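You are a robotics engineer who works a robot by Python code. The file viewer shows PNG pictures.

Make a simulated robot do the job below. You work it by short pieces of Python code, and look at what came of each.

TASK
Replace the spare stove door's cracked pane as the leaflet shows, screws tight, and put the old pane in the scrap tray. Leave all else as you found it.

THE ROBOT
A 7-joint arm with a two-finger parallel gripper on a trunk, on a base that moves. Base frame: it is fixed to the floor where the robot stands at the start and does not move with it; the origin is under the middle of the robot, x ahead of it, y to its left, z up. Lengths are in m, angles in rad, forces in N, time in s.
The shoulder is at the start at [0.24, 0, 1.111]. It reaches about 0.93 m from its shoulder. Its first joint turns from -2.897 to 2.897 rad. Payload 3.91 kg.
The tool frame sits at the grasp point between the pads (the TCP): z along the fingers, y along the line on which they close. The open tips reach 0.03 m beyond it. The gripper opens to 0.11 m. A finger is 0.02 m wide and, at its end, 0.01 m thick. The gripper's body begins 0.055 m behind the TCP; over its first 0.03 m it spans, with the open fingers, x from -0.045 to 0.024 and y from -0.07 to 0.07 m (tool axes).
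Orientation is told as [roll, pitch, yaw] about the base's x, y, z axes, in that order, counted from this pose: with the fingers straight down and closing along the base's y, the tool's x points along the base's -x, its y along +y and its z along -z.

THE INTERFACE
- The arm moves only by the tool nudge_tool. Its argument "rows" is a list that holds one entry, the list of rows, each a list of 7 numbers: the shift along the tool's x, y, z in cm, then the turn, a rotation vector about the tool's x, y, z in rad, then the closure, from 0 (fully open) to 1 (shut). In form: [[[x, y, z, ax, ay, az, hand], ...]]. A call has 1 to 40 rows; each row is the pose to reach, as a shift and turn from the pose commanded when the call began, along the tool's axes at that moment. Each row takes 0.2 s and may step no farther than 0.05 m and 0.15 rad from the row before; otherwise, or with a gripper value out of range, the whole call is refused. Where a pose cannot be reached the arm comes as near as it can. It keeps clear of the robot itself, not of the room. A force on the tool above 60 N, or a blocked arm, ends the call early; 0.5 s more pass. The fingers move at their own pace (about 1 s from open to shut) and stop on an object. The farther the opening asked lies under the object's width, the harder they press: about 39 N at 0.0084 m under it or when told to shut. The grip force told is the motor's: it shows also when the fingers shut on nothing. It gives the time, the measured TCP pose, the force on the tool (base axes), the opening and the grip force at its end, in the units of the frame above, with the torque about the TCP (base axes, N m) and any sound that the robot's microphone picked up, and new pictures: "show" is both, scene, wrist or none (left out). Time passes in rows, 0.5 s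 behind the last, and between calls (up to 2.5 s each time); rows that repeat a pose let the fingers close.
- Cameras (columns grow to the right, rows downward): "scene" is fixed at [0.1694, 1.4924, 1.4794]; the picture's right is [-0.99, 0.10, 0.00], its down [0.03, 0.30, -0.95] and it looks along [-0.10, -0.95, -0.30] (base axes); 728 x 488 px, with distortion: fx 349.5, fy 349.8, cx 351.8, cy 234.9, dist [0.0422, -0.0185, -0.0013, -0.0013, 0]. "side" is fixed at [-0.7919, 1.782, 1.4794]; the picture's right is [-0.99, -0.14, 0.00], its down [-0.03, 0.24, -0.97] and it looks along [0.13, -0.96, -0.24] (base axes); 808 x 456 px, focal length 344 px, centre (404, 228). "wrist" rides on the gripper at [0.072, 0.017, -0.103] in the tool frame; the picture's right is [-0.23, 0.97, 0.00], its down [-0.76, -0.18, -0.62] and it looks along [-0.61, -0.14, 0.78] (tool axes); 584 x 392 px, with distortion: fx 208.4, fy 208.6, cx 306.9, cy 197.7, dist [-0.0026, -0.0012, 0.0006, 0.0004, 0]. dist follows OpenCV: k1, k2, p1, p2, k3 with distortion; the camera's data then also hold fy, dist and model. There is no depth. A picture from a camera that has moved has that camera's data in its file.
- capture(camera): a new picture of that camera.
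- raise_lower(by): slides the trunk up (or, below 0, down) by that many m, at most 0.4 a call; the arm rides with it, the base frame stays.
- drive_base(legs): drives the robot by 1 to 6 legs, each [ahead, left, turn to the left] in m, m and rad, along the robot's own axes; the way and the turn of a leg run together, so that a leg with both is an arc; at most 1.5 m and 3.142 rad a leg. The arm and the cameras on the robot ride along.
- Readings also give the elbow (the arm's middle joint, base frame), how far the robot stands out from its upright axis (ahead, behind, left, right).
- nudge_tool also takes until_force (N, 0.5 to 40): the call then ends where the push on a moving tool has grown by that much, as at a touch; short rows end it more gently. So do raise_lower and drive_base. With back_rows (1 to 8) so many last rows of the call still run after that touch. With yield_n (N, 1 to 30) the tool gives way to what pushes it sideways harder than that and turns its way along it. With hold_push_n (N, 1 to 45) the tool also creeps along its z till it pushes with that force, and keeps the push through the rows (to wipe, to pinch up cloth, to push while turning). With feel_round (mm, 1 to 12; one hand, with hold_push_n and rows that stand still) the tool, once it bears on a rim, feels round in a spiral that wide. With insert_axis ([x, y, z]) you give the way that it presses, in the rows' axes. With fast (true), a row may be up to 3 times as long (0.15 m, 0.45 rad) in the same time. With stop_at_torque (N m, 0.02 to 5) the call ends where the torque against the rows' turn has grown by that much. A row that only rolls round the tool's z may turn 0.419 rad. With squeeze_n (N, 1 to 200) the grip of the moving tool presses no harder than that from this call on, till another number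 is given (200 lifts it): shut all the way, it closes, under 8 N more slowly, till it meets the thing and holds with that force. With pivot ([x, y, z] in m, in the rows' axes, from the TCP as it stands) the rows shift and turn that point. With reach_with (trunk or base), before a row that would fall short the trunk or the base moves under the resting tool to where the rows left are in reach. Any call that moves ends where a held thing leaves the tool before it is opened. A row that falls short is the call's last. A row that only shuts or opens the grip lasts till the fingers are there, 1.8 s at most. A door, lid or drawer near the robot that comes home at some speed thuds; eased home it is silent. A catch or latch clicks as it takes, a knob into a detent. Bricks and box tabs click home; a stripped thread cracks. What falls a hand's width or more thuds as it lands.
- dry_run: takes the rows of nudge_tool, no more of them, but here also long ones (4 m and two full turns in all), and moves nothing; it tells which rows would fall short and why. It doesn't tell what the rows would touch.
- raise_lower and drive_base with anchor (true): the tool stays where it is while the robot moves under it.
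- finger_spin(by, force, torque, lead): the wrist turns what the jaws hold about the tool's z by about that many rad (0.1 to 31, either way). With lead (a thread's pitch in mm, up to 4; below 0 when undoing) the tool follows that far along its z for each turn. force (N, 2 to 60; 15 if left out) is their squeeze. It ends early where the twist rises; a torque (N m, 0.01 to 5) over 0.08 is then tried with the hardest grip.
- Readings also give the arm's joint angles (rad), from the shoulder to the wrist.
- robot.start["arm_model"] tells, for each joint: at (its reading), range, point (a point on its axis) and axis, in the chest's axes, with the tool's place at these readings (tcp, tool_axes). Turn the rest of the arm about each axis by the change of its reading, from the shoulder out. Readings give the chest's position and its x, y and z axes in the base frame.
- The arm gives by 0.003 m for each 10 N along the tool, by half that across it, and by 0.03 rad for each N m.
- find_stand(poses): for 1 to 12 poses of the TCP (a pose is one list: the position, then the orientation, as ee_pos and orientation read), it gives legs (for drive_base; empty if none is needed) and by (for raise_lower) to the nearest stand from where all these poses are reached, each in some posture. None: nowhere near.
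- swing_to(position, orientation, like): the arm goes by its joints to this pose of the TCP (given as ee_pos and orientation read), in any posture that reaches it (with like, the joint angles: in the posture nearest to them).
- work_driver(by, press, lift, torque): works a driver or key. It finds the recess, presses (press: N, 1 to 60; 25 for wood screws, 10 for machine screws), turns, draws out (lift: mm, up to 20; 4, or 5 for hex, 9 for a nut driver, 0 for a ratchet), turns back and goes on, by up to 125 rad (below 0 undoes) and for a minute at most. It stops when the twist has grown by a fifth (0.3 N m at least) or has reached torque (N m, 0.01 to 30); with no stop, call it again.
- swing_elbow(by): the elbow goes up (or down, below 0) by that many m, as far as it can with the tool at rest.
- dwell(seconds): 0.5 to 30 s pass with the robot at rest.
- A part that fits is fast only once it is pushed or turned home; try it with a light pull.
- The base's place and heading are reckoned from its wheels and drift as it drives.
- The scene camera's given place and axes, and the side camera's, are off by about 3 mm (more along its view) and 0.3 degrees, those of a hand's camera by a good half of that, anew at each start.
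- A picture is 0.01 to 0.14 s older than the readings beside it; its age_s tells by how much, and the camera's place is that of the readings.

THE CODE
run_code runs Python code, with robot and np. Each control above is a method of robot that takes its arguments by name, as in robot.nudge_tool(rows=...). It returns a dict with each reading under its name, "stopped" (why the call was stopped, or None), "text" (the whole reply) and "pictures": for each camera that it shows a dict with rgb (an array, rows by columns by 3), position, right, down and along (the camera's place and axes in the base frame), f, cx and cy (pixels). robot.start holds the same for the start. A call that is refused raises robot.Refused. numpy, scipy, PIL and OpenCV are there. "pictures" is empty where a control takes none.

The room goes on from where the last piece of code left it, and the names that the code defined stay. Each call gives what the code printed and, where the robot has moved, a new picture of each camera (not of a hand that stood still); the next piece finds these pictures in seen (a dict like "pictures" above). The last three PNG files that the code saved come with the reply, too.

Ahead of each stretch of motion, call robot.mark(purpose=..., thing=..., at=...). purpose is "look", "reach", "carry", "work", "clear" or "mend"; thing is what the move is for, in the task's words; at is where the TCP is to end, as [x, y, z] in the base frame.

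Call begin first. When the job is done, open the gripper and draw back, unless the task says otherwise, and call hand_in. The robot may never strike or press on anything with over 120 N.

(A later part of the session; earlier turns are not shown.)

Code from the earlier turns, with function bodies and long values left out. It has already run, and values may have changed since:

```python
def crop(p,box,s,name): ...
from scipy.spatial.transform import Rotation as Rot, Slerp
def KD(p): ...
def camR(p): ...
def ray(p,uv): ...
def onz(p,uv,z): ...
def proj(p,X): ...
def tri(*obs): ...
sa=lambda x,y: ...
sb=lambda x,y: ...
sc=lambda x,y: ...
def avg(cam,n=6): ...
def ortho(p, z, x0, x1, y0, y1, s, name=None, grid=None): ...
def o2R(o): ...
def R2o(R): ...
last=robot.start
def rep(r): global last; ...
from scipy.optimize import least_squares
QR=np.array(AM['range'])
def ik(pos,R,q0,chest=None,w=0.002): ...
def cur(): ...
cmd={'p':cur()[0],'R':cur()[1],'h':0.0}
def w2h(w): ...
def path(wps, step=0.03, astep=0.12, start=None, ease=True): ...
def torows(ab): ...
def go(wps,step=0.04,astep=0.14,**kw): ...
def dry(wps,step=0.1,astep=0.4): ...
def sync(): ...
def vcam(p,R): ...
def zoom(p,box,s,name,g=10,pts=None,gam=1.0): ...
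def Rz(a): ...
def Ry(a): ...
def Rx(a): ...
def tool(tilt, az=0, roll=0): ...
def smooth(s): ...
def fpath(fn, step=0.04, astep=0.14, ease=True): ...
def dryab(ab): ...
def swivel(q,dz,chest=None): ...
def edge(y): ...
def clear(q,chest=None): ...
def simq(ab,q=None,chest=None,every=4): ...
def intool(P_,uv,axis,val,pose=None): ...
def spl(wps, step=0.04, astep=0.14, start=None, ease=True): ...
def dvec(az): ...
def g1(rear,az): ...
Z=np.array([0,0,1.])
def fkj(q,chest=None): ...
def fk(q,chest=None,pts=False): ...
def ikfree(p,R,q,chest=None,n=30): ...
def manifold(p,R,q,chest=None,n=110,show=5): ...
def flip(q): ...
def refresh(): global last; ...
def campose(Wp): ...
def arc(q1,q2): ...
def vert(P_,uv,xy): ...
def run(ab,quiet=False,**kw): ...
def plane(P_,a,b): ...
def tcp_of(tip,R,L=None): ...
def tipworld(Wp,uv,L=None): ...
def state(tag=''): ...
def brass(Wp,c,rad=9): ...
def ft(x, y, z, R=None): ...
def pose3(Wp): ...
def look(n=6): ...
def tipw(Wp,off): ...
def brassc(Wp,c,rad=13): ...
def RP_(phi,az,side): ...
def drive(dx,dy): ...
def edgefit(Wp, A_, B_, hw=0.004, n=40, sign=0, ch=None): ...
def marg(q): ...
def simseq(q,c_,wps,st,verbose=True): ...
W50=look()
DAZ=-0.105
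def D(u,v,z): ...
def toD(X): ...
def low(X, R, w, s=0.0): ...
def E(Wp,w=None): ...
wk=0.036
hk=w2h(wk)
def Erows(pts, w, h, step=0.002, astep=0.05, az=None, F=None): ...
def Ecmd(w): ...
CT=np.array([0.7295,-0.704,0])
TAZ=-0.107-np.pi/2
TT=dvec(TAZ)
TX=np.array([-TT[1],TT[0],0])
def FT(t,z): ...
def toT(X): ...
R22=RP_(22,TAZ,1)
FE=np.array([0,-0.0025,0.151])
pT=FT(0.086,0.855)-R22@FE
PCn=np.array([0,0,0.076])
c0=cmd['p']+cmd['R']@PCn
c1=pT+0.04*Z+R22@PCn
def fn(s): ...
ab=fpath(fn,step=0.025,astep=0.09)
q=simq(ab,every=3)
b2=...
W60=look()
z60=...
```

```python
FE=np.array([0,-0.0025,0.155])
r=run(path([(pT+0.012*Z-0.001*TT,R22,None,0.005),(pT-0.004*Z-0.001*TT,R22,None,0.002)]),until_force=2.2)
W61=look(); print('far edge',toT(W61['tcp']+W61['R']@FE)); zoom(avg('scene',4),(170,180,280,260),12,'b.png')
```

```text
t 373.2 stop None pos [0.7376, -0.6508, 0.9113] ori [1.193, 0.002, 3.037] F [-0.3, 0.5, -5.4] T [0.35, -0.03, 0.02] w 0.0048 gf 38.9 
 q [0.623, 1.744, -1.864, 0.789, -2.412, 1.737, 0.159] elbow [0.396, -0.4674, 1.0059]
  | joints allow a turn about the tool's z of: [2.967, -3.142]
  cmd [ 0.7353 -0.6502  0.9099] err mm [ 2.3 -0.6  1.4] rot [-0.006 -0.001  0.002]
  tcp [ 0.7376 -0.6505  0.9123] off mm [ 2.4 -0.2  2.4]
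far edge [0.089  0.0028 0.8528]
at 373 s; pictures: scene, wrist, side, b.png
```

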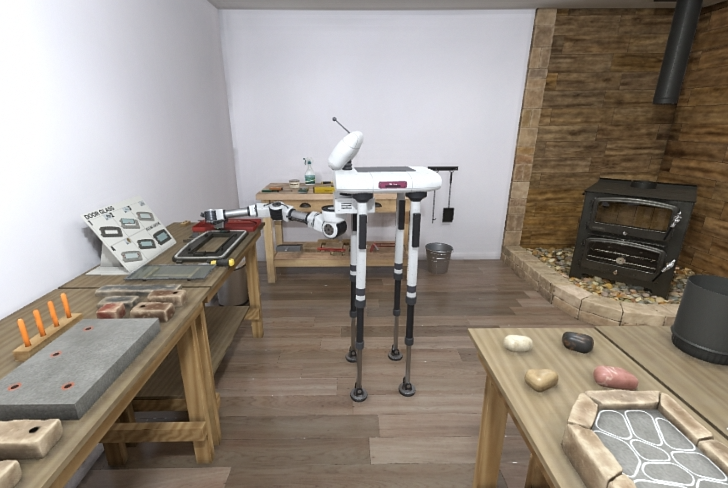

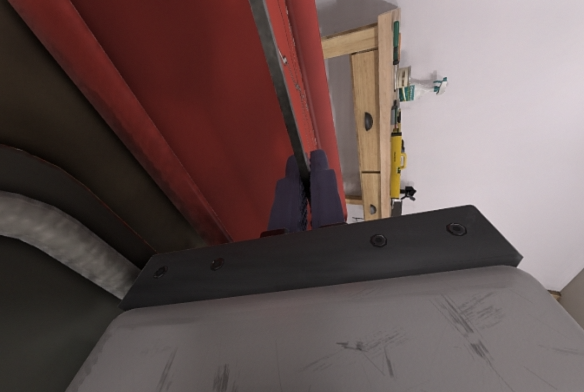

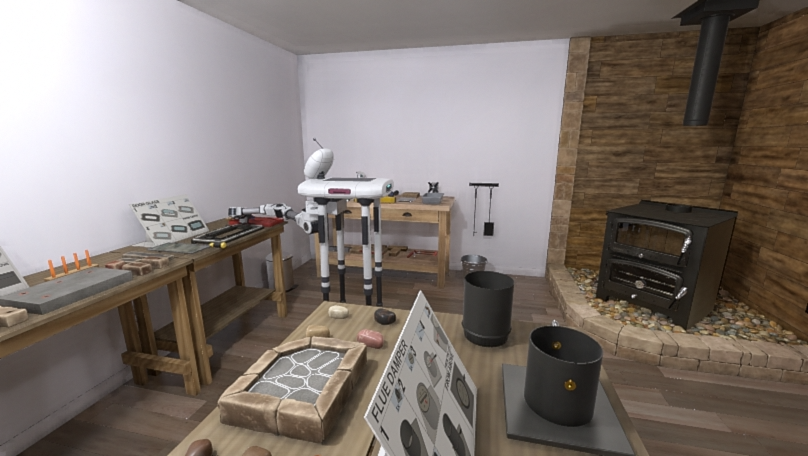

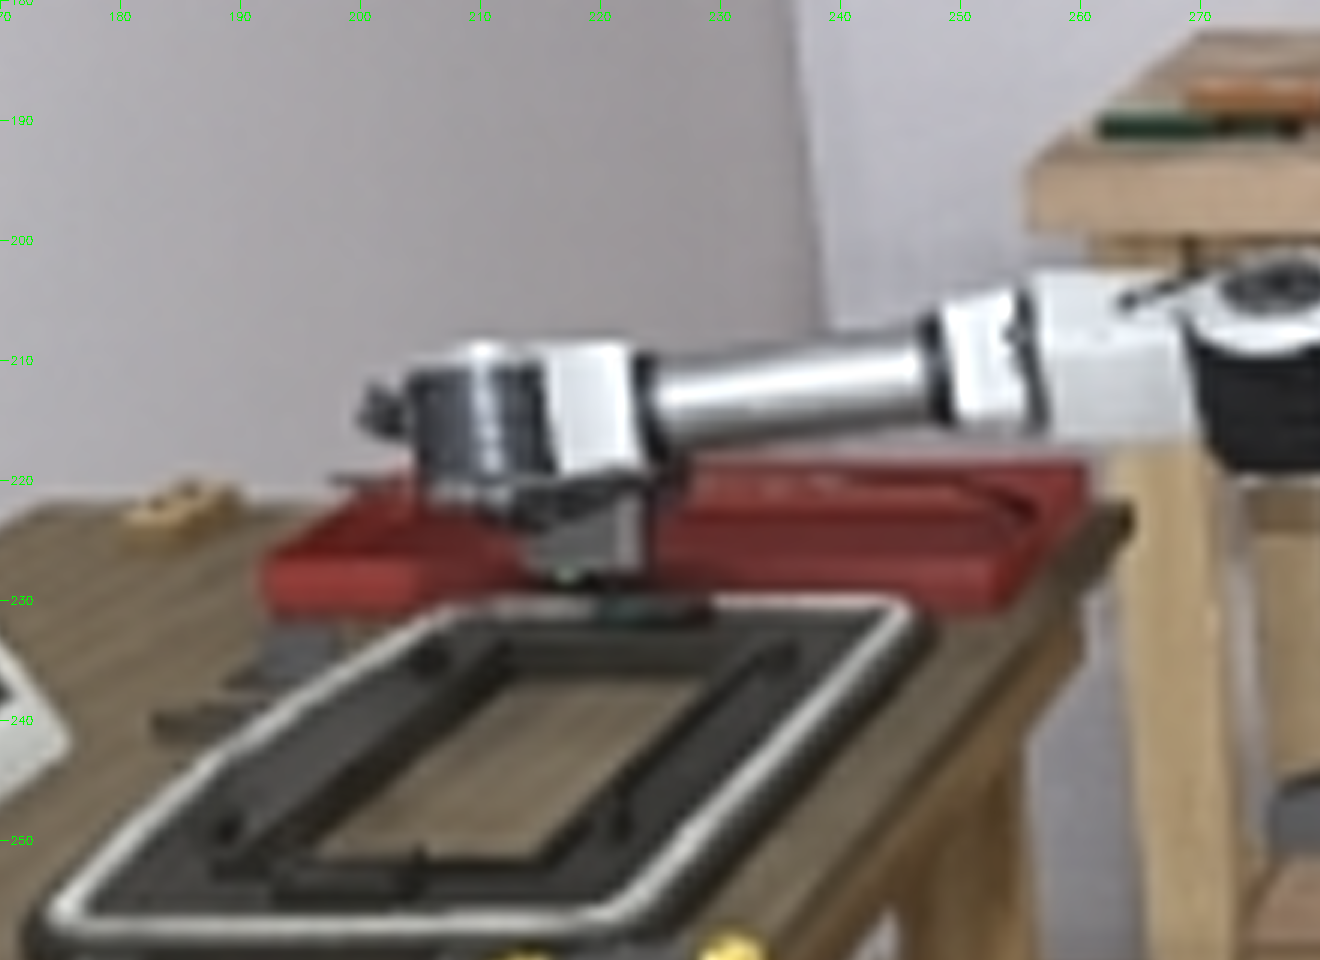

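```python
p=cmd['p'].copy()
r=run([(p,R22,w2h(0.013)),(p,R22,w2h(0.024)),(p,R22,hk)])
e=toT(cmd['p']+cmd['R']@np.array([0,-wk/2,0.03])); print(e)
def ET(Wp): return toT(Wp['tcp']+Wp['R']@np.array([0,-last['grip_width']/2,0.03]))
W62=look(3); print(ET(W62)); zoom(W62,(150,0,450,260),4,'b.png',gam=0.7,g=10)
assert -4.5<r['force'][2]<-1
ab=Erows([(e[0],e[2],22),(-0.039,0.8715,42),(-0.050,0.8605,55)],wk,hk,0.004,0.08,TAZ,FT)
r=run(ab,until_force=6)
W63=look(); print(ET(W63)); zoom(W63,(150,0,450,260),4,'a.png',gam=0.7,g=10)
```

```text
t 375.0 stop None pos [0.7376, -0.6511, 0.9117] ori [1.193, 0.0, 3.037] F [-0.6, 0.1, -4.0] T [-0.02, -0.03, 0.03] w 0.0356 gf 1.2 
 q [0.623, 1.744, -1.866, 0.784, -2.412, 1.735, 0.155] elbow [0.396, -0.4674, 1.0059]
  | mean force: [-0.28, -0.1, -3.29]
  | joints allow a turn about the tool's z of: [2.967, -3.142]
  cmd [ 0.7353 -0.6502  0.9099] err mm [ 2.3 -0.9  1.8] rot [-0.006  0.001  0.002]
[-0.033  0.     0.882]
  tcp [ 0.7374 -0.6512  0.9128] off mm [ 2.1 -1.   2.9]
[-0.032   0.0023  0.8852]
t 377.3 stop None pos [0.7377, -0.6524, 0.8954] ori [0.619, 0.005, 3.043] F [-0.1, 1.0, -2.7] T [-0.03, 0.0, -0.02] w 0.0358 gf 1.2 
 q [0.613, 1.737, -1.593, 0.52, -2.091, 1.672, -0.077] elbow [0.3993, -0.4632, 1.0134]
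  | joints allow a turn about the tool's z of: [3.142, -2.967]
  cmd [ 0.7351 -0.6518  0.8954] err mm [ 2.6 -0.6  0. ] rot [-0.009 -0.004  0.008]
  tcp [ 0.7379 -0.6521  0.8965] off mm [ 2.8 -0.2  1.1]
[-0.0497  0.003   0.8617]
at 377 s; pictures: scene, wrist, side, b.png, a.png
```

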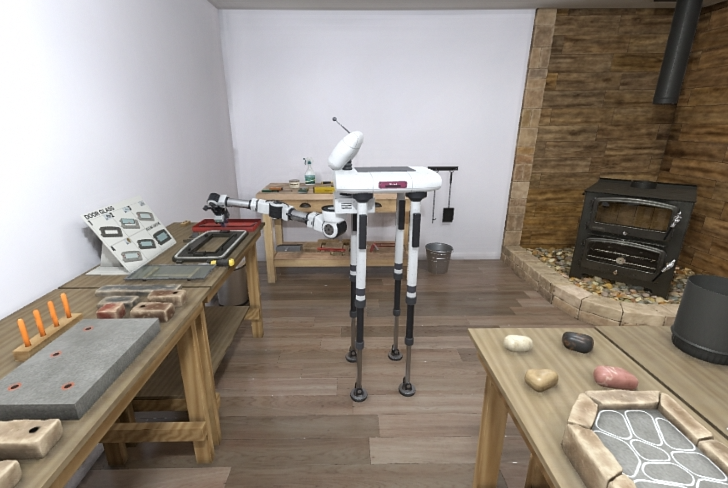

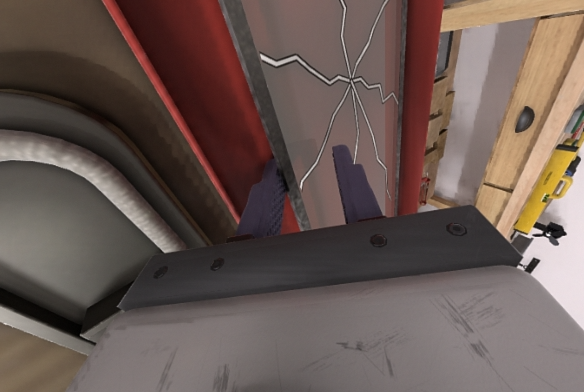

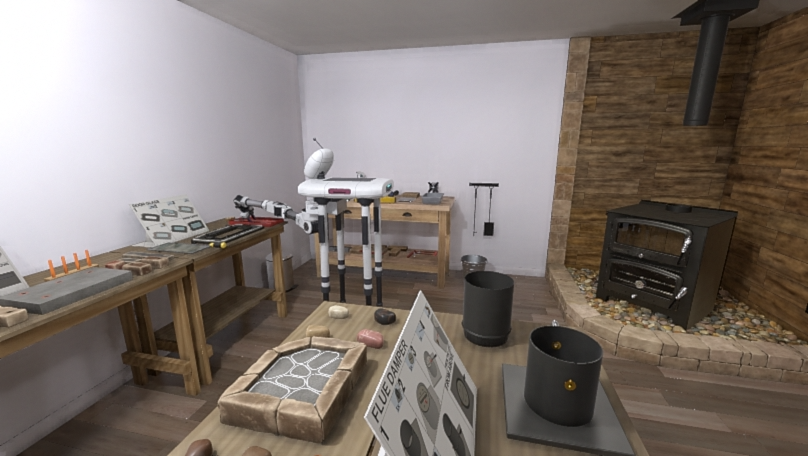

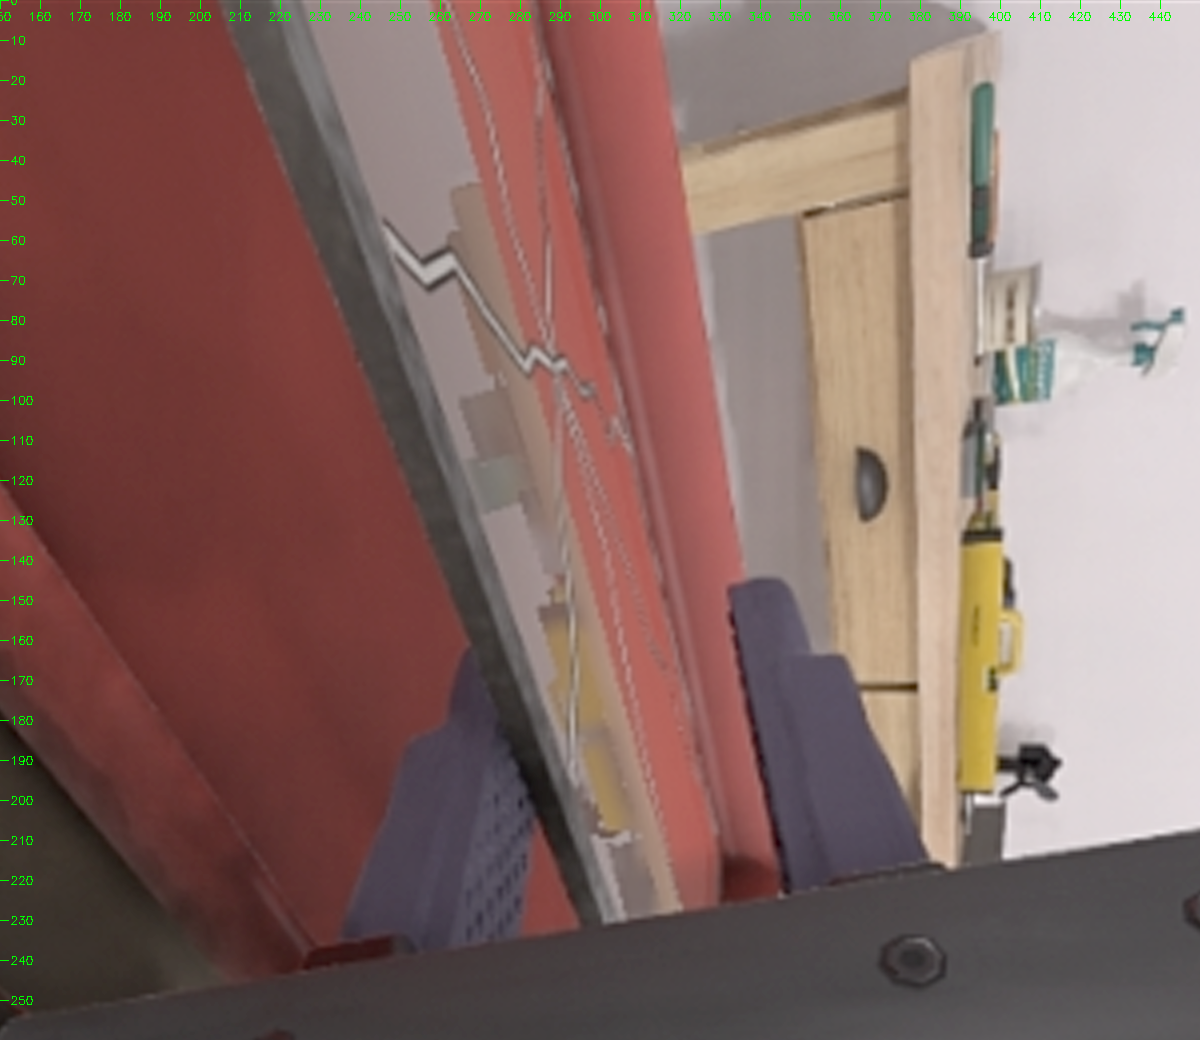

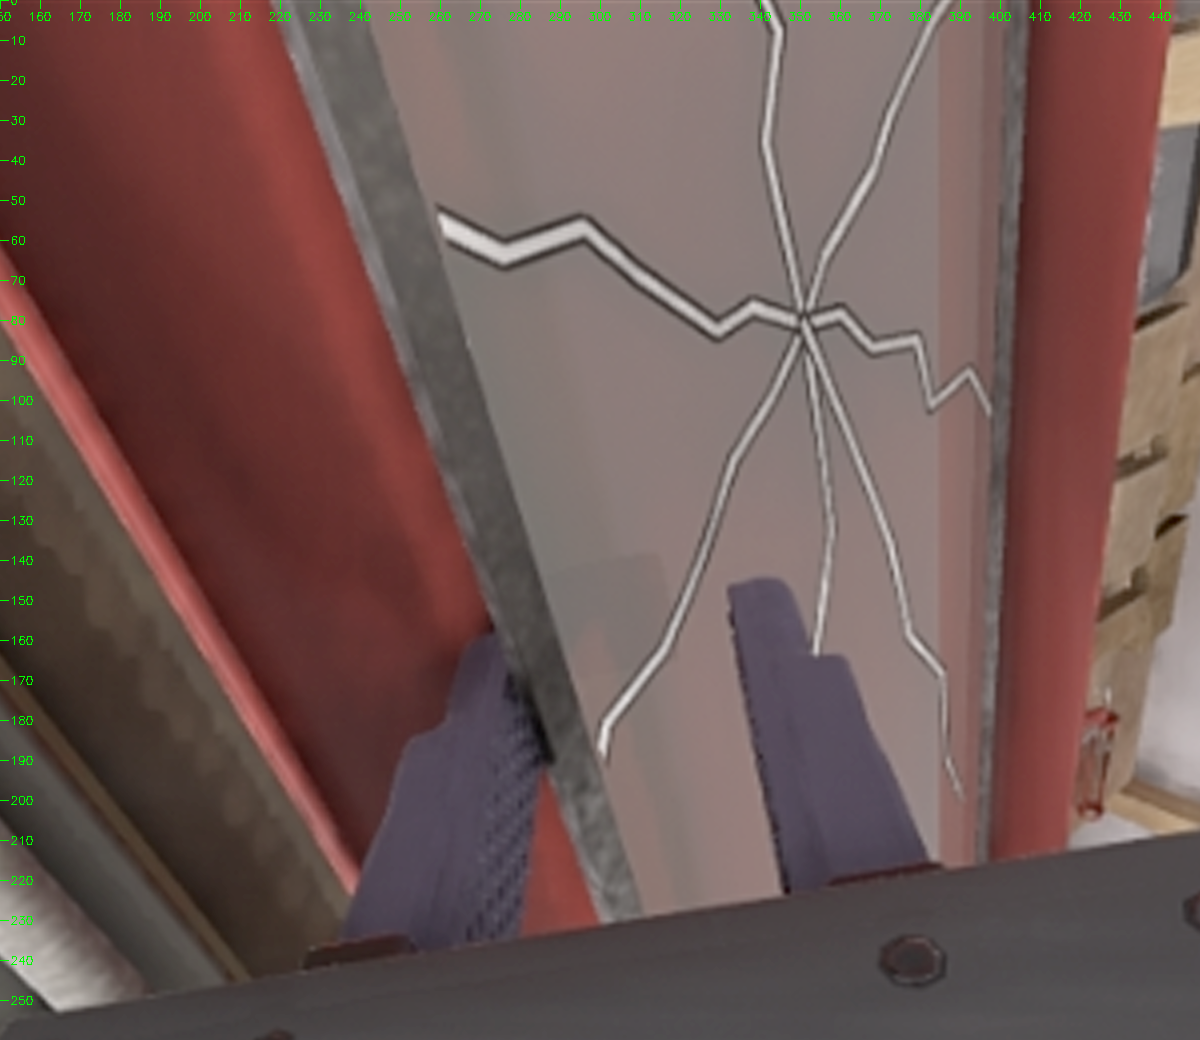

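```python
import inspect
print(cmd)
ab=Erows([(-0.050,0.8605,55),(-0.057,0.8585,60),(-0.063,0.858,64)],wk,hk,0.002,0.06,TAZ,FT)
print(len(ab))
dryab(ab)
```

```text
{'p': array([ 0.7351, -0.6518,  0.8954]), 'R': array([[ 0.9943, -0.0875, -0.0613],
       [-0.1068, -0.8145, -0.5703],
       [-0.    ,  0.5736, -0.8192]]), 'h': 0.6727272727272727}
8
8 rows: every row is in reach
at 377 s; pictures: scene, wrist, side
```

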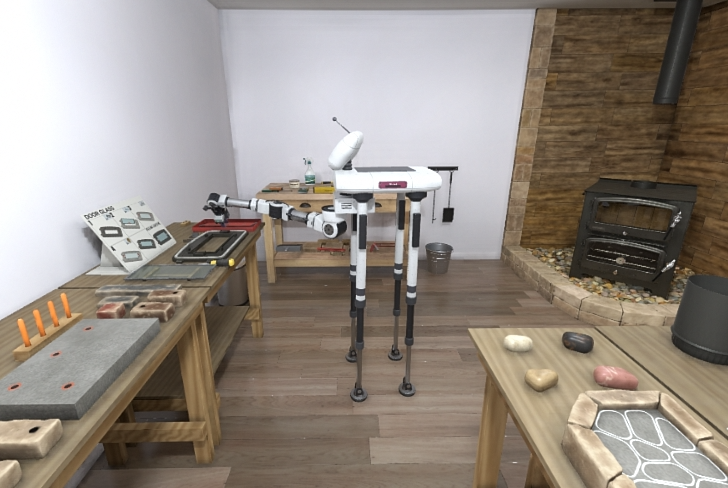

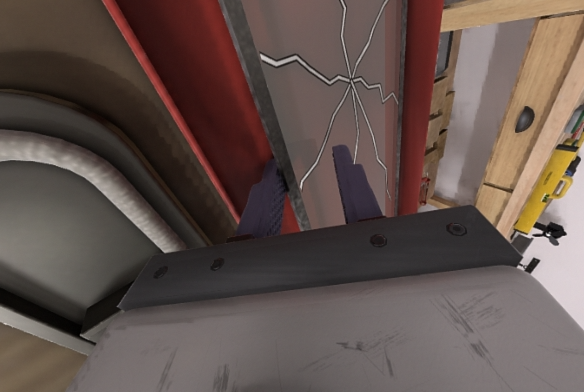

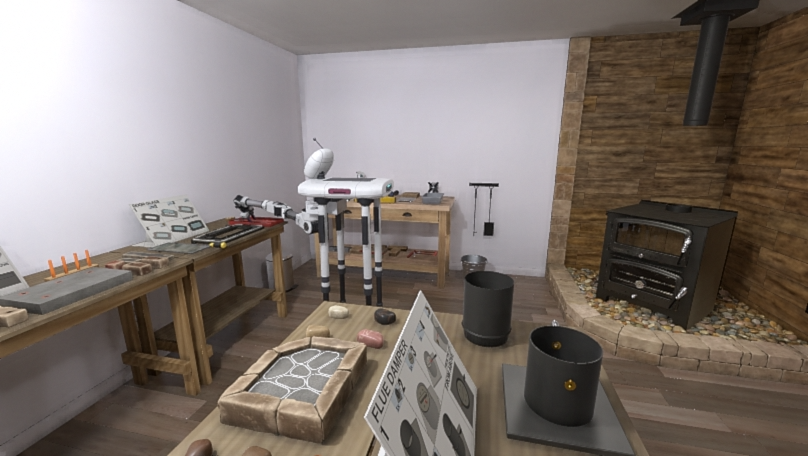

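```python
robot.mark(purpose='clear',thing='old pane',at=[float(x) for x in ab[-1][0]])
r=run(ab,until_force=6)
W=look(3); print(ET(W))
```

```text
t 380.2 stop None pos [0.738, -0.6463, 0.8946] ori [0.461, 0.003, 3.041] F [-0.6, -0.1, -0.1] T [-0.01, 0.02, -0.04] w 0.0354 gf 0.1 
 q [0.534, 1.738, -1.531, 0.309, -2.014, 1.663, -0.199] elbow [0.4109, -0.4375, 1.0126]
  | joints allow a turn about the tool's z of: [3.316, -2.793]
  cmd [ 0.7359 -0.6444  0.8929] err mm [ 2.1 -1.9  1.7] rot [-0.007 -0.002  0.006]
  tcp [ 0.738  -0.6448  0.8942] off mm [ 2.1 -0.4  1.3]
[-0.0624  0.0022  0.8594]
at 380 s; pictures: scene, wrist, side
```

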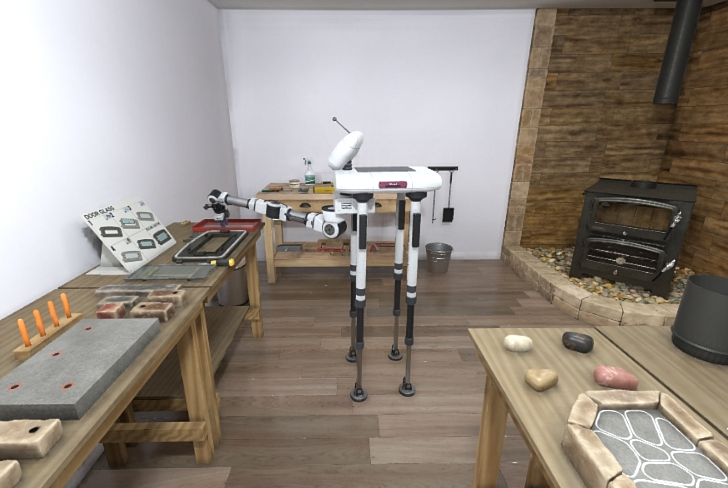

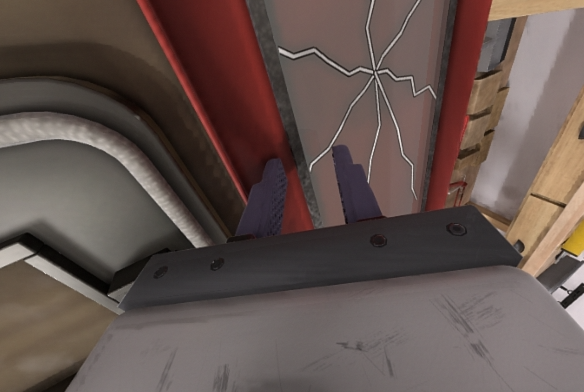

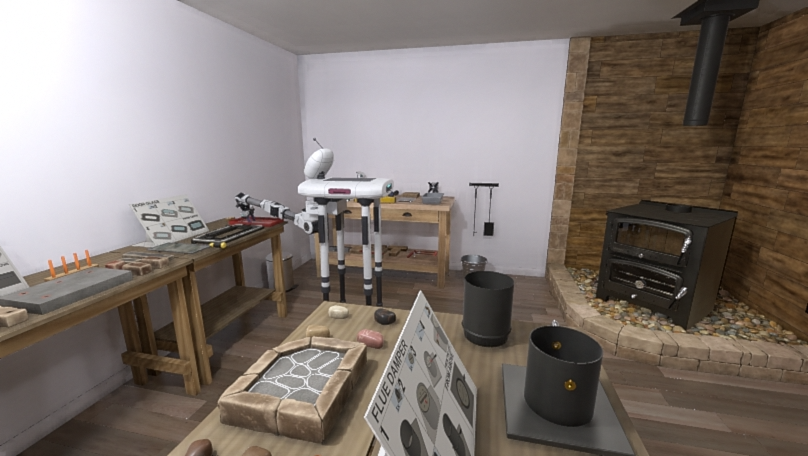

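```python
print(QR, last['chest position'], last['robot x, y, heading'])
NAZ=-0.08+np.pi/2
NE=np.array([0.7985,-0.0465,0.0])  # mid of right edge (estimate)
NT=dvec(NAZ)
def FN(t,z): return NE+t*NT+z*Z
hW=0.0
p1=cmd['p']+np.array([0,0.004,0.05])
Rv=RP_(45,NAZ,1); pv=low(FN(-0.03,0.93),Rv,0.11)
wps=[(p1,cmd['R'],hk),(np.array([0.73,-0.52,1.0]),RP_(70,-1.0,1),hW),(np.array([0.74,-0.33,1.02]),RP_(70,0,1),hW),(np.array([0.77,-0.17,1.02]),RP_(60,0.95,1),hW),(pv,Rv,hW)]
ab=spl(wps); print(len(ab))
q=simq(ab)
R15=RP_(15,NAZ,1)
ab2=spl([(low(FN(-0.01,0.864),R15,0.11),R15,0),(low(FN(0.018,0.862),R15,0.11),R15,0)],start=ab[-1])
q2=simq(ab2,q)
```

```text
[[-2.8623  2.8623]
 [-1.1519  2.1642]
 [-2.5656  2.5656]
 [ 0.0349  2.5656]
 [-2.8623  2.8623]
 [-2.0071  2.0071]
 [-3.002   3.002 ]] [-0.0104, -0.2785, 0.9552] [-0.1469, -0.2823, -0.013]
26
0 [ 0.48  1.76 -1.53  0.2  -2.02  1.66 -0.25] 0.0011 elbow [ 0.417 -0.418  1.026] clr 0.122
1 [ 0.48  1.81 -1.52  0.2  -2.01  1.69 -0.3 ] 0.0043 elbow [ 0.414 -0.414  1.043] clr 0.144
4 [ 0.73  1.85 -1.39  0.78 -1.88  1.78 -0.36] 0.0 elbow [ 0.366 -0.488  1.061] clr 0.18
8 [ 0.78  1.85 -1.28  1.09 -1.76  1.77 -0.6 ] 0.0 elbow [ 0.354 -0.502  1.064] clr 0.194
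12 [ 0.7   1.83 -1.21  1.18 -1.67  1.72 -0.95] 0.0 elbow [ 0.37  -0.483  1.06 ] clr 0.19
16 [ 0.6   1.78 -1.15  1.19 -1.6   1.62 -1.36] 0.0 elbow [ 0.393 -0.457  1.044] clr 0.168
20 [ 0.42  1.74 -1.09  1.   -1.51  1.57 -1.88] 0.0 elbow [ 0.422 -0.4    1.031] clr 0.145
24 [ 0.1   1.7  -0.99  0.51 -1.38  1.56 -2.53] 0.0 elbow [ 0.445 -0.293  1.021] clr 0.117
25 [-0.02  1.75 -0.98  0.26 -1.37  1.59 -2.7 ] 0.0002 elbow [ 0.44  -0.251  1.039] clr 0.128
min clr 0.117
0 [ 0.09  1.65 -0.94  0.48 -1.34  1.54 -2.63] 0.0 elbow [ 0.448 -0.29   1.006] clr 0.096
4 [ 0.22  1.31 -0.76  0.78 -1.18  1.31 -2.72] 0.0 elbow [ 0.44  -0.339  0.888] clr -0.03
5 [ 0.18  1.32 -0.76  0.76 -1.18  1.29 -2.72] 0.0 elbow [ 0.442 -0.328  0.891] clr -0.028
min clr -0.03
at 380 s; pictures: none, as the robot has not moved
```

```python
c_=None
p1=cmd['p']+np.array([-0.004,0.012,0.04])
Rd=RP_(80,DAZ,1); pd=np.array([0.715,-0.36,1.04])
ab=spl([(p1,cmd['R'],hk),(np.array([0.715,-0.55,1.0]),RP_(72,-1.2,1),hW),(pd,Rd,hW)])
qd=simq(ab,every=5)
for dz in (0,0.05,0.1):
    print('dz',dz)
    q=swivel(qd,dz) if dz else qd
    print(q.round(2))
    R15=RP_(15,NAZ,1); R35=RP_(35,NAZ,1)
    wps=[('view',(np.array([0.76,-0.12,1.02]),RP_(60,NAZ,1),0)),
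     ('pre',(low(FN(-0.01,0.866),R15,0.11),R15,0)),
     ('in',(low(FN(0.018,0.862),R15,0.11),R15,0)),
     ('grip',(low(FN(0.022,0.905),RP_(20,NAZ,1),0.005),RP_(20,NAZ,1),1)),
     ('lift',(low(FN(0.02,0.99),RP_(30,NAZ,1),0.005),RP_(30,NAZ,1),1)),
     ('mid',(np.array([0.68,-0.2,1.02]),RP_(30,0.7,1),1)),
     ('over',(D(-0.07,0,1.0),RP_(30,DAZ,1),1)),
     ('place',(D(-0.0665,0,0.925),RP_(20,DAZ,1),1)),
     ('rel',(low(D(-0.08,0,0.874),RP_(60,DAZ,1),0.036),RP_(60,DAZ,1),1))]
    simseq(q,c_,wps,ab[-1])
```

```text
0 [ 0.54  1.76 -1.52  0.33 -2.01  1.7  -0.19] 0.0 elbow [ 0.407 -0.438  1.025] clr 0.122
5 [ 0.78  1.86 -1.32  0.91 -1.79  1.85 -0.39] 0.0 elbow [ 0.353 -0.501  1.067] clr 0.195
10 [ 0.72  1.88 -1.22  1.03 -1.64  1.88 -0.82] 0.0 elbow [ 0.364 -0.483  1.076] clr 0.207
13 [ 0.65  1.87 -1.19  1.04 -1.58  1.9  -1.05] 0.0 elbow [ 0.377 -0.464  1.075] clr 0.203
min clr 0.122
dz 0
[ 0.65  1.87 -1.19  1.04 -1.58  1.9  -1.05]
  view     [ 0.18  1.78 -1.04  0.62 -1.43  1.76 -2.51] err 0.0 elb [ 0.44 -0.32  1.05] clr 0.146 marg 0.13
  pre      [ 0.23  1.31 -0.74  0.79 -1.18  1.32 -2.72] err 0.0 elb [ 0.44 -0.34  0.89] clr -0.029 marg 0.29
  in       [ 0.18  1.32 -0.75  0.76 -1.19  1.29 -2.72] err 0.0 elb [ 0.44 -0.33  0.89] clr -0.029 marg 0.28
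  grip     [ 0.2   1.34 -0.79  0.76 -1.23  1.32 -2.69] err 0.0 elb [ 0.44 -0.33  0.9 ] clr -0.018 marg 0.31
  lift     [ 0.11  1.61 -0.84  0.53 -1.27  1.47 -2.62] err 0.0 elb [ 0.45 -0.3   0.99] clr -0.002 marg 0.33
  mid      [ 0.82  1.37 -0.94  1.87 -1.84  1.21 -1.36] err 0.0 elb [ 0.35 -0.53  0.9 ] clr 0.053 marg 0.54
  over     [ 1.    1.38 -1.03  2.08 -2.38  1.54 -0.69] err 0.0 elb [ 0.3  -0.57  0.91] clr 0.104 marg 0.47
  place    [ 1.1   1.18 -1.23  2.2  -2.73  1.34 -0.64] err 0.0 elb [ 0.27 -0.57  0.83] clr 0.093 marg 0.13
  rel      [ 0.92  1.38 -1.07  1.88 -2.05  1.78 -0.75] err 0.0 elb [ 0.33 -0.55  0.9 ] clr 0.097 marg 0.21
dz 0.05
[ 0.69  2.05 -1.5   1.04 -1.26  1.71 -1.08]
  view     [ 0.21  1.85 -1.29  0.62 -1.18  1.68 -2.53] err 0.0 elb [ 0.43 -0.32  1.06] clr 0.167 marg 0.12
  pre      [ 0.29  1.38 -0.99  0.79 -0.94  1.24 -2.76] err 0.0 elb [ 0.44 -0.36  0.91] clr -0.012 marg 0.24
  in       [ 0.24  1.39 -0.99  0.76 -0.95  1.21 -2.77] err 0.0 elb [ 0.44 -0.34  0.91] clr -0.012 marg 0.23
  grip     [ 0.26  1.42 -1.03  0.76 -0.98  1.24 -2.74] err 0.0 elb [ 0.44 -0.35  0.92] clr -0.001 marg 0.27
  lift     [ 0.15  1.67 -1.08  0.53 -1.02  1.41 -2.65] err 0.0 elb [ 0.45 -0.31  1.01] clr 0.015 marg 0.29
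  mid      [ 1.    1.71 -1.23  1.87 -1.58  0.83 -1.3 ] err 0.0 elb [ 0.31 -0.56  1.02] clr 0.086 marg 0.46
  over     [ 1.18  1.81 -1.29  2.08 -2.17  1.19 -0.39] err 0.0 elb [ 0.25 -0.59  1.05] clr 0.179 marg 0.36
  place    [ 1.2   1.61 -1.48  2.2  -2.64  1.14 -0.22] err 0.0 elb [ 0.25 -0.61  0.97] clr 0.095 marg 0.22
  rel      [ 1.06  1.76 -1.36  1.88 -1.75  1.4  -0.62] err 0.0 elb [ 0.29 -0.57  1.03] clr 0.102 marg 0.33
dz 0.1
[ 0.69  2.16 -1.7   1.04 -1.07  1.61 -1.12]
  view     [ 0.22  1.9  -1.44  0.62 -1.03  1.64 -2.55] err 0.0 elb [ 0.43 -0.33  1.07] clr 0.179 marg 0.01
  pre      [ 0.32  1.43 -1.14  0.79 -0.78  1.2  -2.81] err 0.0 elb [ 0.44 -0.37  0.92] clr 0.001 marg 0.2
  in       [ 0.27  1.44 -1.14  0.76 -0.79  1.17 -2.81] err 0.0 elb [ 0.44 -0.35  0.92] clr -0.0 marg 0.19
  grip     [ 0.28  1.47 -1.18  0.76 -0.82  1.19 -2.77] err 0.0 elb [ 0.44 -0.35  0.93] clr 0.012 marg 0.23
  lift     [ 0.16  1.71 -1.23  0.53 -0.86  1.37 -2.67] err 0.0 elb [ 0.44 -0.31  1.02] clr 0.027 marg 0.25
  mid      [ 1.07  2.02 -1.45  1.87 -1.28  0.51 -1.37] err 0.0 elb [ 0.27 -0.55  1.12] clr 0.102 marg 0.14
  over     [ 1.25  2.16 -1.48  2.08 -2.07  0.87 -0.17] err 0.0 elb [ 0.21 -0.55  1.16] clr 0.185 marg 0.0
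  place    [ 1.2   1.91 -1.63  2.2  -2.63  1.    0.07] err 0.0 elb [ 0.24 -0.59  1.07] clr 0.095 marg 0.12
  rel      [ 1.09  2.03 -1.55  1.88 -1.56  1.13 -0.59] err 0.0 elb [ 0.27 -0.55  1.11] clr 0.102 marg 0.12
at 380 s; pictures: none, as the robot has not moved
```

```python
print(last.keys())
ch0=np.array(last['chest position'])
q,_=ik(wps[2][1][0],R15,[0.18,1.32,-0.75,0.76,-1.19,1.29,-2.72]); print(np.array(fk(q,None,True)[2]).round(3))
```

```text
dict_keys(['stopped', 'text', 'time_s', 'ee_pos', 'orientation', 'force', 'ft_torque', 'grip_width', 'gripper_force', 'joint angles', 'elbow', "joints allow a turn about the tool's z of", 'trunk travel left (down, up)', 'robot x, y, heading', 'stands out', 'chest position', 'chest axes', 'pictures'])
[[ 0.09  -0.28   1.055]
 [ 0.09  -0.28   0.955]
 [ 0.192 -0.301  0.928]
 [ 0.442 -0.327  0.89 ]
 [ 0.562 -0.313  0.901]
 [ 0.783 -0.241  0.976]
 [ 0.788 -0.173  0.958]]
at 380 s; pictures: none, as the robot has not moved
```

```python
for dzt in (0.06,0.10,0.156):
  c_=ch0+np.array([0,0,dzt])
  # trunk raised first (arm rides with it), then path
  st=(cmd['p']+np.array([0,0,dzt]),cmd['R'],hk)
  q=np.array(last['joint angles'])
  print('trunk',dzt)
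  q,st=simseq(q,c_,[('a',(np.array([0.715,-0.55,max(1.02,st[0][2])]),RP_(72,-1.2,1),hW)),('door',(pd,Rd,hW))],st)
  for dz in (0,0.06):
    print(' dz',dz)
    simseq(swivel(q,dz,c_) if dz else q,c_,wps,st)
```

```text
trunk 0.06
  a        [ 0.82  1.8  -1.35  0.98 -1.82  1.8  -0.28] err 0.0 elb [ 0.35 -0.52  1.1 ] clr 0.177 marg 0.2
  door     [ 0.71  1.78 -1.23  1.19 -1.6   1.82 -0.99] err 0.0 elb [ 0.37 -0.49  1.1 ] clr 0.223 marg 0.19
 dz 0
  view     [ 0.26  1.66 -1.08  0.81 -1.43  1.67 -2.46] err 0.0 elb [ 0.44 -0.35  1.06] clr 0.16 marg 0.2
  pre      [ 0.24  1.23 -0.78  0.79 -1.17  1.3  -2.8 ] err 0.0 elb [ 0.43 -0.34  0.92] clr -0.007 marg 0.2
  in       [ 0.19  1.24 -0.78  0.75 -1.17  1.26 -2.81] err 0.0 elb [ 0.44 -0.33  0.92] clr -0.007 marg 0.19
  grip     [ 0.21  1.26 -0.83  0.76 -1.22  1.29 -2.77] err 0.0 elb [ 0.44 -0.33  0.93] clr 0.002 marg 0.23
  lift     [ 0.17  1.49 -0.88  0.68 -1.26  1.4  -2.62] err 0.0 elb [ 0.45 -0.32  1.01] clr 0.017 marg 0.26
  mid      [ 0.86  1.24 -1.01  1.93 -1.92  1.16 -1.38] err 0.0 elb [ 0.34 -0.53  0.92] clr 0.07 marg 0.51
  over     [ 1.01  1.21 -1.08  2.14 -2.53  1.52 -0.74] err 0.0 elb [ 0.29 -0.56  0.9 ] clr 0.115 marg 0.33
  place    [ 1.17  1.11 -1.38  2.21 -2.86  1.25 -0.6 ] err 0.0 elb [ 0.24 -0.57  0.86] clr 0.095 marg 0.0
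  rel      [ 0.97  1.31 -1.19  1.92 -2.12  1.68 -0.73] err 0.0 elb [ 0.31 -0.56  0.94] clr 0.101 marg 0.09
 dz 0.06
  view     [ 0.3   1.75 -1.3   0.81 -1.2   1.58 -2.48] err 0.0 elb [ 0.44 -0.36  1.09] clr 0.185 marg 0.19
  pre      [ 0.3   1.3  -1.01  0.79 -0.95  1.22 -2.85] err 0.0 elb [ 0.43 -0.36  0.94] clr 0.008 marg 0.15
  in       [ 0.24  1.3  -1.01  0.75 -0.95  1.19 -2.85] err 0.0 elb [ 0.44 -0.34  0.94] clr 0.007 marg 0.15
  grip     [ 0.26  1.33 -1.05  0.76 -0.99  1.21 -2.81] err 0.0 elb [ 0.44 -0.35  0.95] clr 0.018 marg 0.19
  lift     [ 0.21  1.55 -1.1   0.68 -1.04  1.33 -2.66] err 0.0 elb [ 0.45 -0.33  1.03] clr 0.033 marg 0.22
  mid      [ 1.01  1.58 -1.3   1.93 -1.73  0.8  -1.27] err 0.0 elb [ 0.31 -0.57  1.03] clr 0.102 marg 0.47
  over     [ 1.16  1.59 -1.33  2.14 -2.36  1.27 -0.43] err 0.0 elb [ 0.26 -0.6   1.03] clr 0.18 marg 0.43
  place    [ 1.2   1.39 -1.54  2.21 -2.82  1.17 -0.31] err 0.0 elb [ 0.25 -0.6   0.95] clr 0.095 marg 0.04
  rel      [ 1.05  1.57 -1.38  1.92 -1.94  1.45 -0.61] err 0.0 elb [ 0.29 -0.58  1.02] clr 0.102 marg 0.15
trunk 0.1
  a        [ 0.85  1.74 -1.37  1.05 -1.83  1.76 -0.23] err 0.0 elb [ 0.34 -0.53  1.12] clr 0.213 marg 0.24
  door     [ 0.74  1.72 -1.26  1.26 -1.62  1.77 -0.96] err 0.0 elb [ 0.37 -0.5   1.12] clr 0.236 marg 0.24
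 dz 0
  view     [ 0.3   1.59 -1.11  0.89 -1.43  1.61 -2.45] err 0.0 elb [ 0.44 -0.36  1.08] clr 0.173 marg 0.26
  pre      [ 0.24  1.19 -0.81  0.76 -1.15  1.28 -2.88] err 0.0 elb [ 0.43 -0.34  0.94] clr 0.01 marg 0.13
  in       [ 0.18  1.2  -0.81  0.72 -1.15  1.25 -2.89] err 0.0 elb [ 0.43 -0.32  0.95] clr 0.01 marg 0.12
  grip     [ 0.21  1.22 -0.85  0.73 -1.2   1.27 -2.84] err 0.0 elb [ 0.43 -0.33  0.95] clr 0.019 marg 0.16
  lift     [ 0.19  1.42 -0.91  0.72 -1.26  1.36 -2.65] err 0.0 elb [ 0.45 -0.33  1.02] clr 0.032 marg 0.2
  mid      [ 0.88  1.16 -1.07  1.96 -1.98  1.13 -1.41] err 0.0 elb [ 0.32 -0.53  0.93] clr 0.082 marg 0.48
  over     [ 1.03  1.09 -1.13  2.16 -2.63  1.5  -0.78] err 0.0 elb [ 0.28 -0.55  0.9 ] clr 0.125 marg 0.23
  place    [ 1.19  1.58 -1.72  2.19 -2.86  1.08 -0.06] err 0.009 elb [ 0.25 -0.6   1.05] clr 0.101 marg 0.0
  rel      [ 1.07  1.75 -1.61  1.94 -1.87  1.18 -0.51] err 0.0 elb [ 0.29 -0.58  1.12] clr 0.102 marg 0.05
 dz 0.06
  view     [ 0.34  1.68 -1.31  0.89 -1.23  1.52 -2.47] err 0.0 elb [ 0.44 -0.37  1.1 ] clr 0.197 marg 0.25
  pre      [ 0.28  1.25 -1.    0.76 -0.96  1.22 -2.91] err 0.0 elb [ 0.43 -0.35  0.96] clr 0.022 marg 0.09
  in       [ 0.23  1.25 -1.    0.72 -0.96  1.19 -2.92] err 0.0 elb [ 0.43 -0.34  0.96] clr 0.022 marg 0.08
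  grip     [ 0.25  1.28 -1.05  0.73 -1.01  1.2  -2.88] err 0.0 elb [ 0.44 -0.34  0.97] clr 0.032 marg 0.13
  lift     [ 0.23  1.49 -1.11  0.72 -1.06  1.29 -2.68] err 0.0 elb [ 0.45 -0.34  1.04] clr 0.046 marg 0.17
  mid      [ 1.01  1.47 -1.32  1.96 -1.83  0.82 -1.28] err 0.0 elb [ 0.31 -0.57  1.03] clr 0.112 marg 0.45
  over     [ 1.14  1.41 -1.35  2.16 -2.5   1.32 -0.5 ] err 0.0 elb [ 0.26 -0.59  1.  ] clr 0.176 marg 0.36
  place    [ 1.18  1.58 -1.72  2.19 -2.86  1.08 -0.05] err 0.009 elb [ 0.25 -0.6   1.05] clr 0.101 marg 0.0
  rel      [ 1.07  1.76 -1.62  1.94 -1.87  1.18 -0.51] err 0.0 elb [ 0.29 -0.58  1.12] clr 0.102 marg 0.06
trunk 0.156
  a        [ 0.87  1.7  -1.39  1.09 -1.85  1.73 -0.21] err 0.0 elb [ 0.34 -0.53  1.16] clr 0.266 marg 0.27
  door     [ 0.77  1.65 -1.32  1.34 -1.66  1.7  -0.93] err 0.0 elb [ 0.37 -0.51  1.15] clr 0.256 marg 0.28
 dz 0
  view     [ 0.34  1.51 -1.17  0.97 -1.45  1.54 -2.45] err 0.0 elb [ 0.44 -0.38  1.1 ] clr 0.193 marg 0.33
  pre      [ 0.21  1.15 -0.83  0.67 -1.12  1.27 -3.  ] err 0.0 elb [ 0.42 -0.33  0.99] clr 0.037 marg 0.0
  in       [ 0.13  1.14 -0.73  0.62 -1.21  1.27 -3.  ] err 0.0 elb [ 0.43 -0.31  0.99] clr 0.035 marg 0.0
  grip     [ 0.16  1.16 -0.78  0.65 -1.26  1.28 -2.95] err 0.0 elb [ 0.43 -0.32  0.99] clr 0.042 marg 0.05
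  lift     [ 0.19  1.32 -0.86  0.75 -1.35  1.34 -2.7 ] err 0.0 elb [ 0.44 -0.33  1.04] clr 0.053 marg 0.1
  mid      [ 0.85  0.93 -1.02  1.97 -2.12  1.19 -1.54] err 0.0 elb [ 0.31 -0.49  0.91] clr 0.088 marg 0.43
  over     [ 0.97  0.79 -1.06  2.17 -2.83  1.49 -1.  ] err 0.0 elb [ 0.26 -0.49  0.87] clr 0.125 marg 0.03
  place    [ 1.19  1.47 -1.75  2.14 -2.86  1.05 -0.14] err 0.033 elb [ 0.25 -0.6   1.07] clr 0.116 marg 0.0
  rel      [ 1.05  1.7  -1.73  1.94 -1.98  1.11 -0.45] err 0.016 elb [ 0.29 -0.58  1.15] clr 0.112 marg 0.0
 dz 0.06
  view     [ 0.37  1.6  -1.34  0.97 -1.27  1.45 -2.47] err 0.0 elb [ 0.44 -0.38  1.13] clr 0.216 marg 0.33
  pre      [ 0.22  1.16 -0.87  0.67 -1.09  1.27 -3.  ] err 0.0 elb [ 0.43 -0.33  0.99] clr 0.039 marg 0.0
  in       [ 0.13  1.14 -0.73  0.62 -1.21  1.27 -3.  ] err 0.0 elb [ 0.43 -0.31  0.99] clr 0.035 marg 0.0
  grip     [ 0.16  1.16 -0.78  0.65 -1.26  1.28 -2.95] err 0.0 elb [ 0.43 -0.32  0.99] clr 0.042 marg 0.05
  lift     [ 0.19  1.32 -0.86  0.75 -1.34  1.34 -2.7 ] err 0.0 elb [ 0.44 -0.33  1.04] clr 0.053 marg 0.1
  mid      [ 0.85  0.94 -1.02  1.97 -2.12  1.19 -1.53] err 0.0 elb [ 0.31 -0.49  0.91] clr 0.088 marg 0.43
  over     [ 0.98  0.79 -1.06  2.17 -2.83  1.49 -0.99] err 0.0 elb [ 0.26 -0.49  0.87] clr 0.125 marg 0.03
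  place    [ 1.19  1.47 -1.75  2.14 -2.86  1.05 -0.14] err 0.033 elb [ 0.25 -0.6   1.07] clr 0.116 marg 0.0
  rel      [ 1.05  1.7  -1.73  1.94 -1.98  1.11 -0.45] err 0.016 elb [ 0.29 -0.58  1.15] clr 0.112 marg 0.0
at 380 s; pictures: none, as the robot has not moved
```

```python
def swq3(q,q3t,chest=None):
    p,R=fk(q,chest); q=np.array(q,float); a=q[2]
    for k in np.linspace(0,1,11)[1:]:
        t=a+(q3t-a)*k; q0=np.clip(q,QR[:,0]+1e-3,QR[:,1]-1e-3)
        def f(x):
            pp,Rt=fk(x,chest); return np.r_[pp-p,0.3*Rot.from_matrix(Rt@R.T).as_rotvec(),0.02*(x[2]-t),0.0005*(x-q0)]
        q=least_squares(f,q0,bounds=(QR[:,0],QR[:,1])).x
    return q
qv,stv=simseq(qd,None,wps[:1],ab[-1])
for q3 in (-1.5,-1.8,-2.1):
    q=swq3(qv,q3); print(q3,q.round(2),fk(q,None,True)[2][3].round(3))
    simseq(q,None,wps[1:],stv)
```

```text
view     [ 0.18  1.78 -1.04  0.62 -1.43  1.76 -2.51] err 0.0 elb [ 0.44 -0.32  1.05] clr 0.146 marg 0.13
-1.5 [ 0.22  1.92 -1.5   0.62 -0.97  1.62 -2.56] [ 0.426 -0.326  1.079]
  pre      [ 0.33  1.46 -1.19  0.79 -0.72  1.18 -2.82] err 0.0 elb [ 0.44 -0.37  0.93] clr 0.006 marg 0.18
  in       [ 0.28  1.46 -1.2   0.76 -0.72  1.15 -2.83] err 0.0 elb [ 0.44 -0.35  0.93] clr 0.005 marg 0.18
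  grip     [ 0.29  1.49 -1.24  0.76 -0.76  1.18 -2.79] err 0.0 elb [ 0.44 -0.36  0.94] clr 0.017 marg 0.21
  lift     [ 0.17  1.72 -1.29  0.53 -0.8   1.36 -2.69] err 0.0 elb [ 0.44 -0.31  1.02] clr 0.033 marg 0.24
  mid      [ 1.08  2.14 -1.54  1.86 -1.1   0.4  -1.48] err 0.0 elb [ 0.26 -0.53  1.15] clr 0.109 marg 0.02
  over     [ 1.25  2.16 -1.48  2.08 -2.07  0.87 -0.17] err 0.0 elb [ 0.21 -0.55  1.16] clr 0.185 marg 0.0
  place    [ 1.2   1.91 -1.63  2.2  -2.63  1.    0.07] err 0.0 elb [ 0.24 -0.59  1.07] clr 0.095 marg 0.12
  rel      [ 1.09  2.03 -1.55  1.88 -1.56  1.13 -0.59] err 0.0 elb [ 0.27 -0.55  1.11] clr 0.102 marg 0.12
-1.8 [ 0.21  2.01 -1.8   0.62 -0.67  1.55 -2.63] [ 0.418 -0.322  1.101]
  pre      [ 0.36  1.57 -1.47  0.79 -0.4   1.12 -2.93] err 0.0 elb [ 0.44 -0.38  0.96] clr 0.034 marg 0.07
  in       [ 0.3   1.57 -1.48  0.76 -0.4   1.09 -2.93] err 0.0 elb [ 0.44 -0.36  0.96] clr 0.031 marg 0.07
  grip     [ 0.31  1.6  -1.52  0.76 -0.43  1.11 -2.89] err 0.0 elb [ 0.44 -0.36  0.97] clr 0.044 marg 0.11
  lift     [ 0.18  1.8  -1.59  0.53 -0.48  1.31 -2.75] err 0.0 elb [ 0.44 -0.31  1.04] clr 0.06 marg 0.14
  mid      [ 1.08  2.16 -1.55  1.86 -1.05  0.38 -1.5 ] err 0.0 elb [ 0.26 -0.53  1.16] clr 0.139 marg 0.0
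  over     [ 1.25  2.16 -1.48  2.08 -2.07  0.87 -0.17] err 0.0 elb [ 0.21 -0.55  1.16] clr 0.185 marg 0.0
  place    [ 1.2   1.91 -1.63  2.2  -2.63  1.    0.07] err 0.0 elb [ 0.24 -0.59  1.07] clr 0.095 marg 0.12
  rel      [ 1.09  2.03 -1.55  1.88 -1.56  1.13 -0.59] err 0.0 elb [ 0.27 -0.55  1.11] clr 0.102 marg 0.12
-2.1 [ 0.18  2.09 -2.1   0.62 -0.38  1.51 -2.71] [ 0.41  -0.312  1.119]
  pre      [ 0.36  1.63 -1.63  0.79 -0.21  1.1  -3.  ] err 0.0 elb [ 0.44 -0.38  0.98] clr 0.05 marg 0.0
  in       [ 0.31  1.63 -1.64  0.76 -0.21  1.07 -3.  ] err 0.0 elb [ 0.44 -0.36  0.97] clr 0.046 marg 0.0
  grip     [ 0.31  1.67 -1.68  0.76 -0.25  1.09 -2.96] err 0.0 elb [ 0.44 -0.36  0.99] clr 0.058 marg 0.04
  lift     [ 0.18  1.85 -1.76  0.53 -0.31  1.29 -2.8 ] err 0.0 elb [ 0.44 -0.31  1.05] clr 0.075 marg 0.07
  mid      [ 1.08  2.16 -1.55  1.86 -1.05  0.38 -1.5 ] err 0.0 elb [ 0.26 -0.53  1.16] clr 0.155 marg 0.0
  over     [ 1.25  2.16 -1.48  2.08 -2.07  0.87 -0.17] err 0.0 elb [ 0.21 -0.55  1.16] clr 0.185 marg 0.0
  place    [ 1.2   1.91 -1.63  2.2  -2.63  1.    0.07] err 0.0 elb [ 0.24 -0.59  1.07] clr 0.095 marg 0.12
  rel      [ 1.09  2.03 -1.55  1.88 -1.56  1.13 -0.59] err 0.0 elb [ 0.27 -0.55  1.11] clr 0.102 marg 0.12
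at 380 s; pictures: none, as the robot has not moved
```

```python
def viewpose(Cc,az,phi=55,d=0.22,side=0.07):
    R=RP_(phi,az,1); return np.array(Cc)-R[:,2]*d+R[:,0]*side,R
pdv,Rdv=viewpose(D(0,0,0.8795),DAZ)
c=vcam(pdv,Rdv); print(pdv); print(proj(c,np.array([D(u,v,0.8795) for u in(-0.075,0.075) for v in (-0.18,0.18)])).round(0))
CN=NE+NT*0.0745; pnv,Rnv=viewpose(CN+0.871*Z,NAZ); print(pnv)
robot.mark(purpose='clear',thing='old pane',at=[float(x) for x in cmd['p']+0.04*Z])
r=rep(robot.raise_lower(by=0.04)); cmd['p']=cmd['p']+0.04*Z; print(r['chest position'])
ab=spl([(cmd['p']+np.array([-0.02,0.04,0.05]),RP_(63,TAZ+0.1,1),hk),(pdv,Rdv,0.3)])
simq(ab,every=5); dryab(ab)
```

```text
[ 0.6138 -0.2682  1.0597]
[[305. 239.]
 [222.   8.]
 [358. 202.]
 [335. -16.]]
[ 0.7246 -0.0924  1.0512]
t 381.3 stop None pos [0.7384, -0.6442, 0.9332] ori [0.461, 0.001, 3.041] F [-0.5, 0.5, -0.4] T [-0.03, 0.02, 0.0] w 0.0354 gf 0.1 
 q [0.522, 1.745, -1.571, 0.288, -1.977, 1.655, -0.204] elbow [0.4111, -0.4337, 1.0537]
[-0.0099, -0.2798, 0.9921]
0 [ 0.64  1.77 -1.55  0.54 -1.95  1.72 -0.11] 0.0 elbow [ 0.39  -0.47   1.064] clr 0.163
5 [ 0.98  1.86 -1.35  1.41 -1.83  1.77 -0.11] 0.0 elbow [ 0.306 -0.55   1.104] clr 0.237
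10 [ 1.02  1.86 -1.17  1.81 -1.74  1.67 -0.35] 0.0 elbow [ 0.292 -0.557  1.109] clr 0.27
13 [ 0.94  1.85 -1.12  1.92 -1.7   1.61 -0.47] 0.0 elbow [ 0.312 -0.543  1.107] clr 0.268
min clr 0.163
14 rows: every row is in reach
at 381 s; pictures: scene, wrist, side
```

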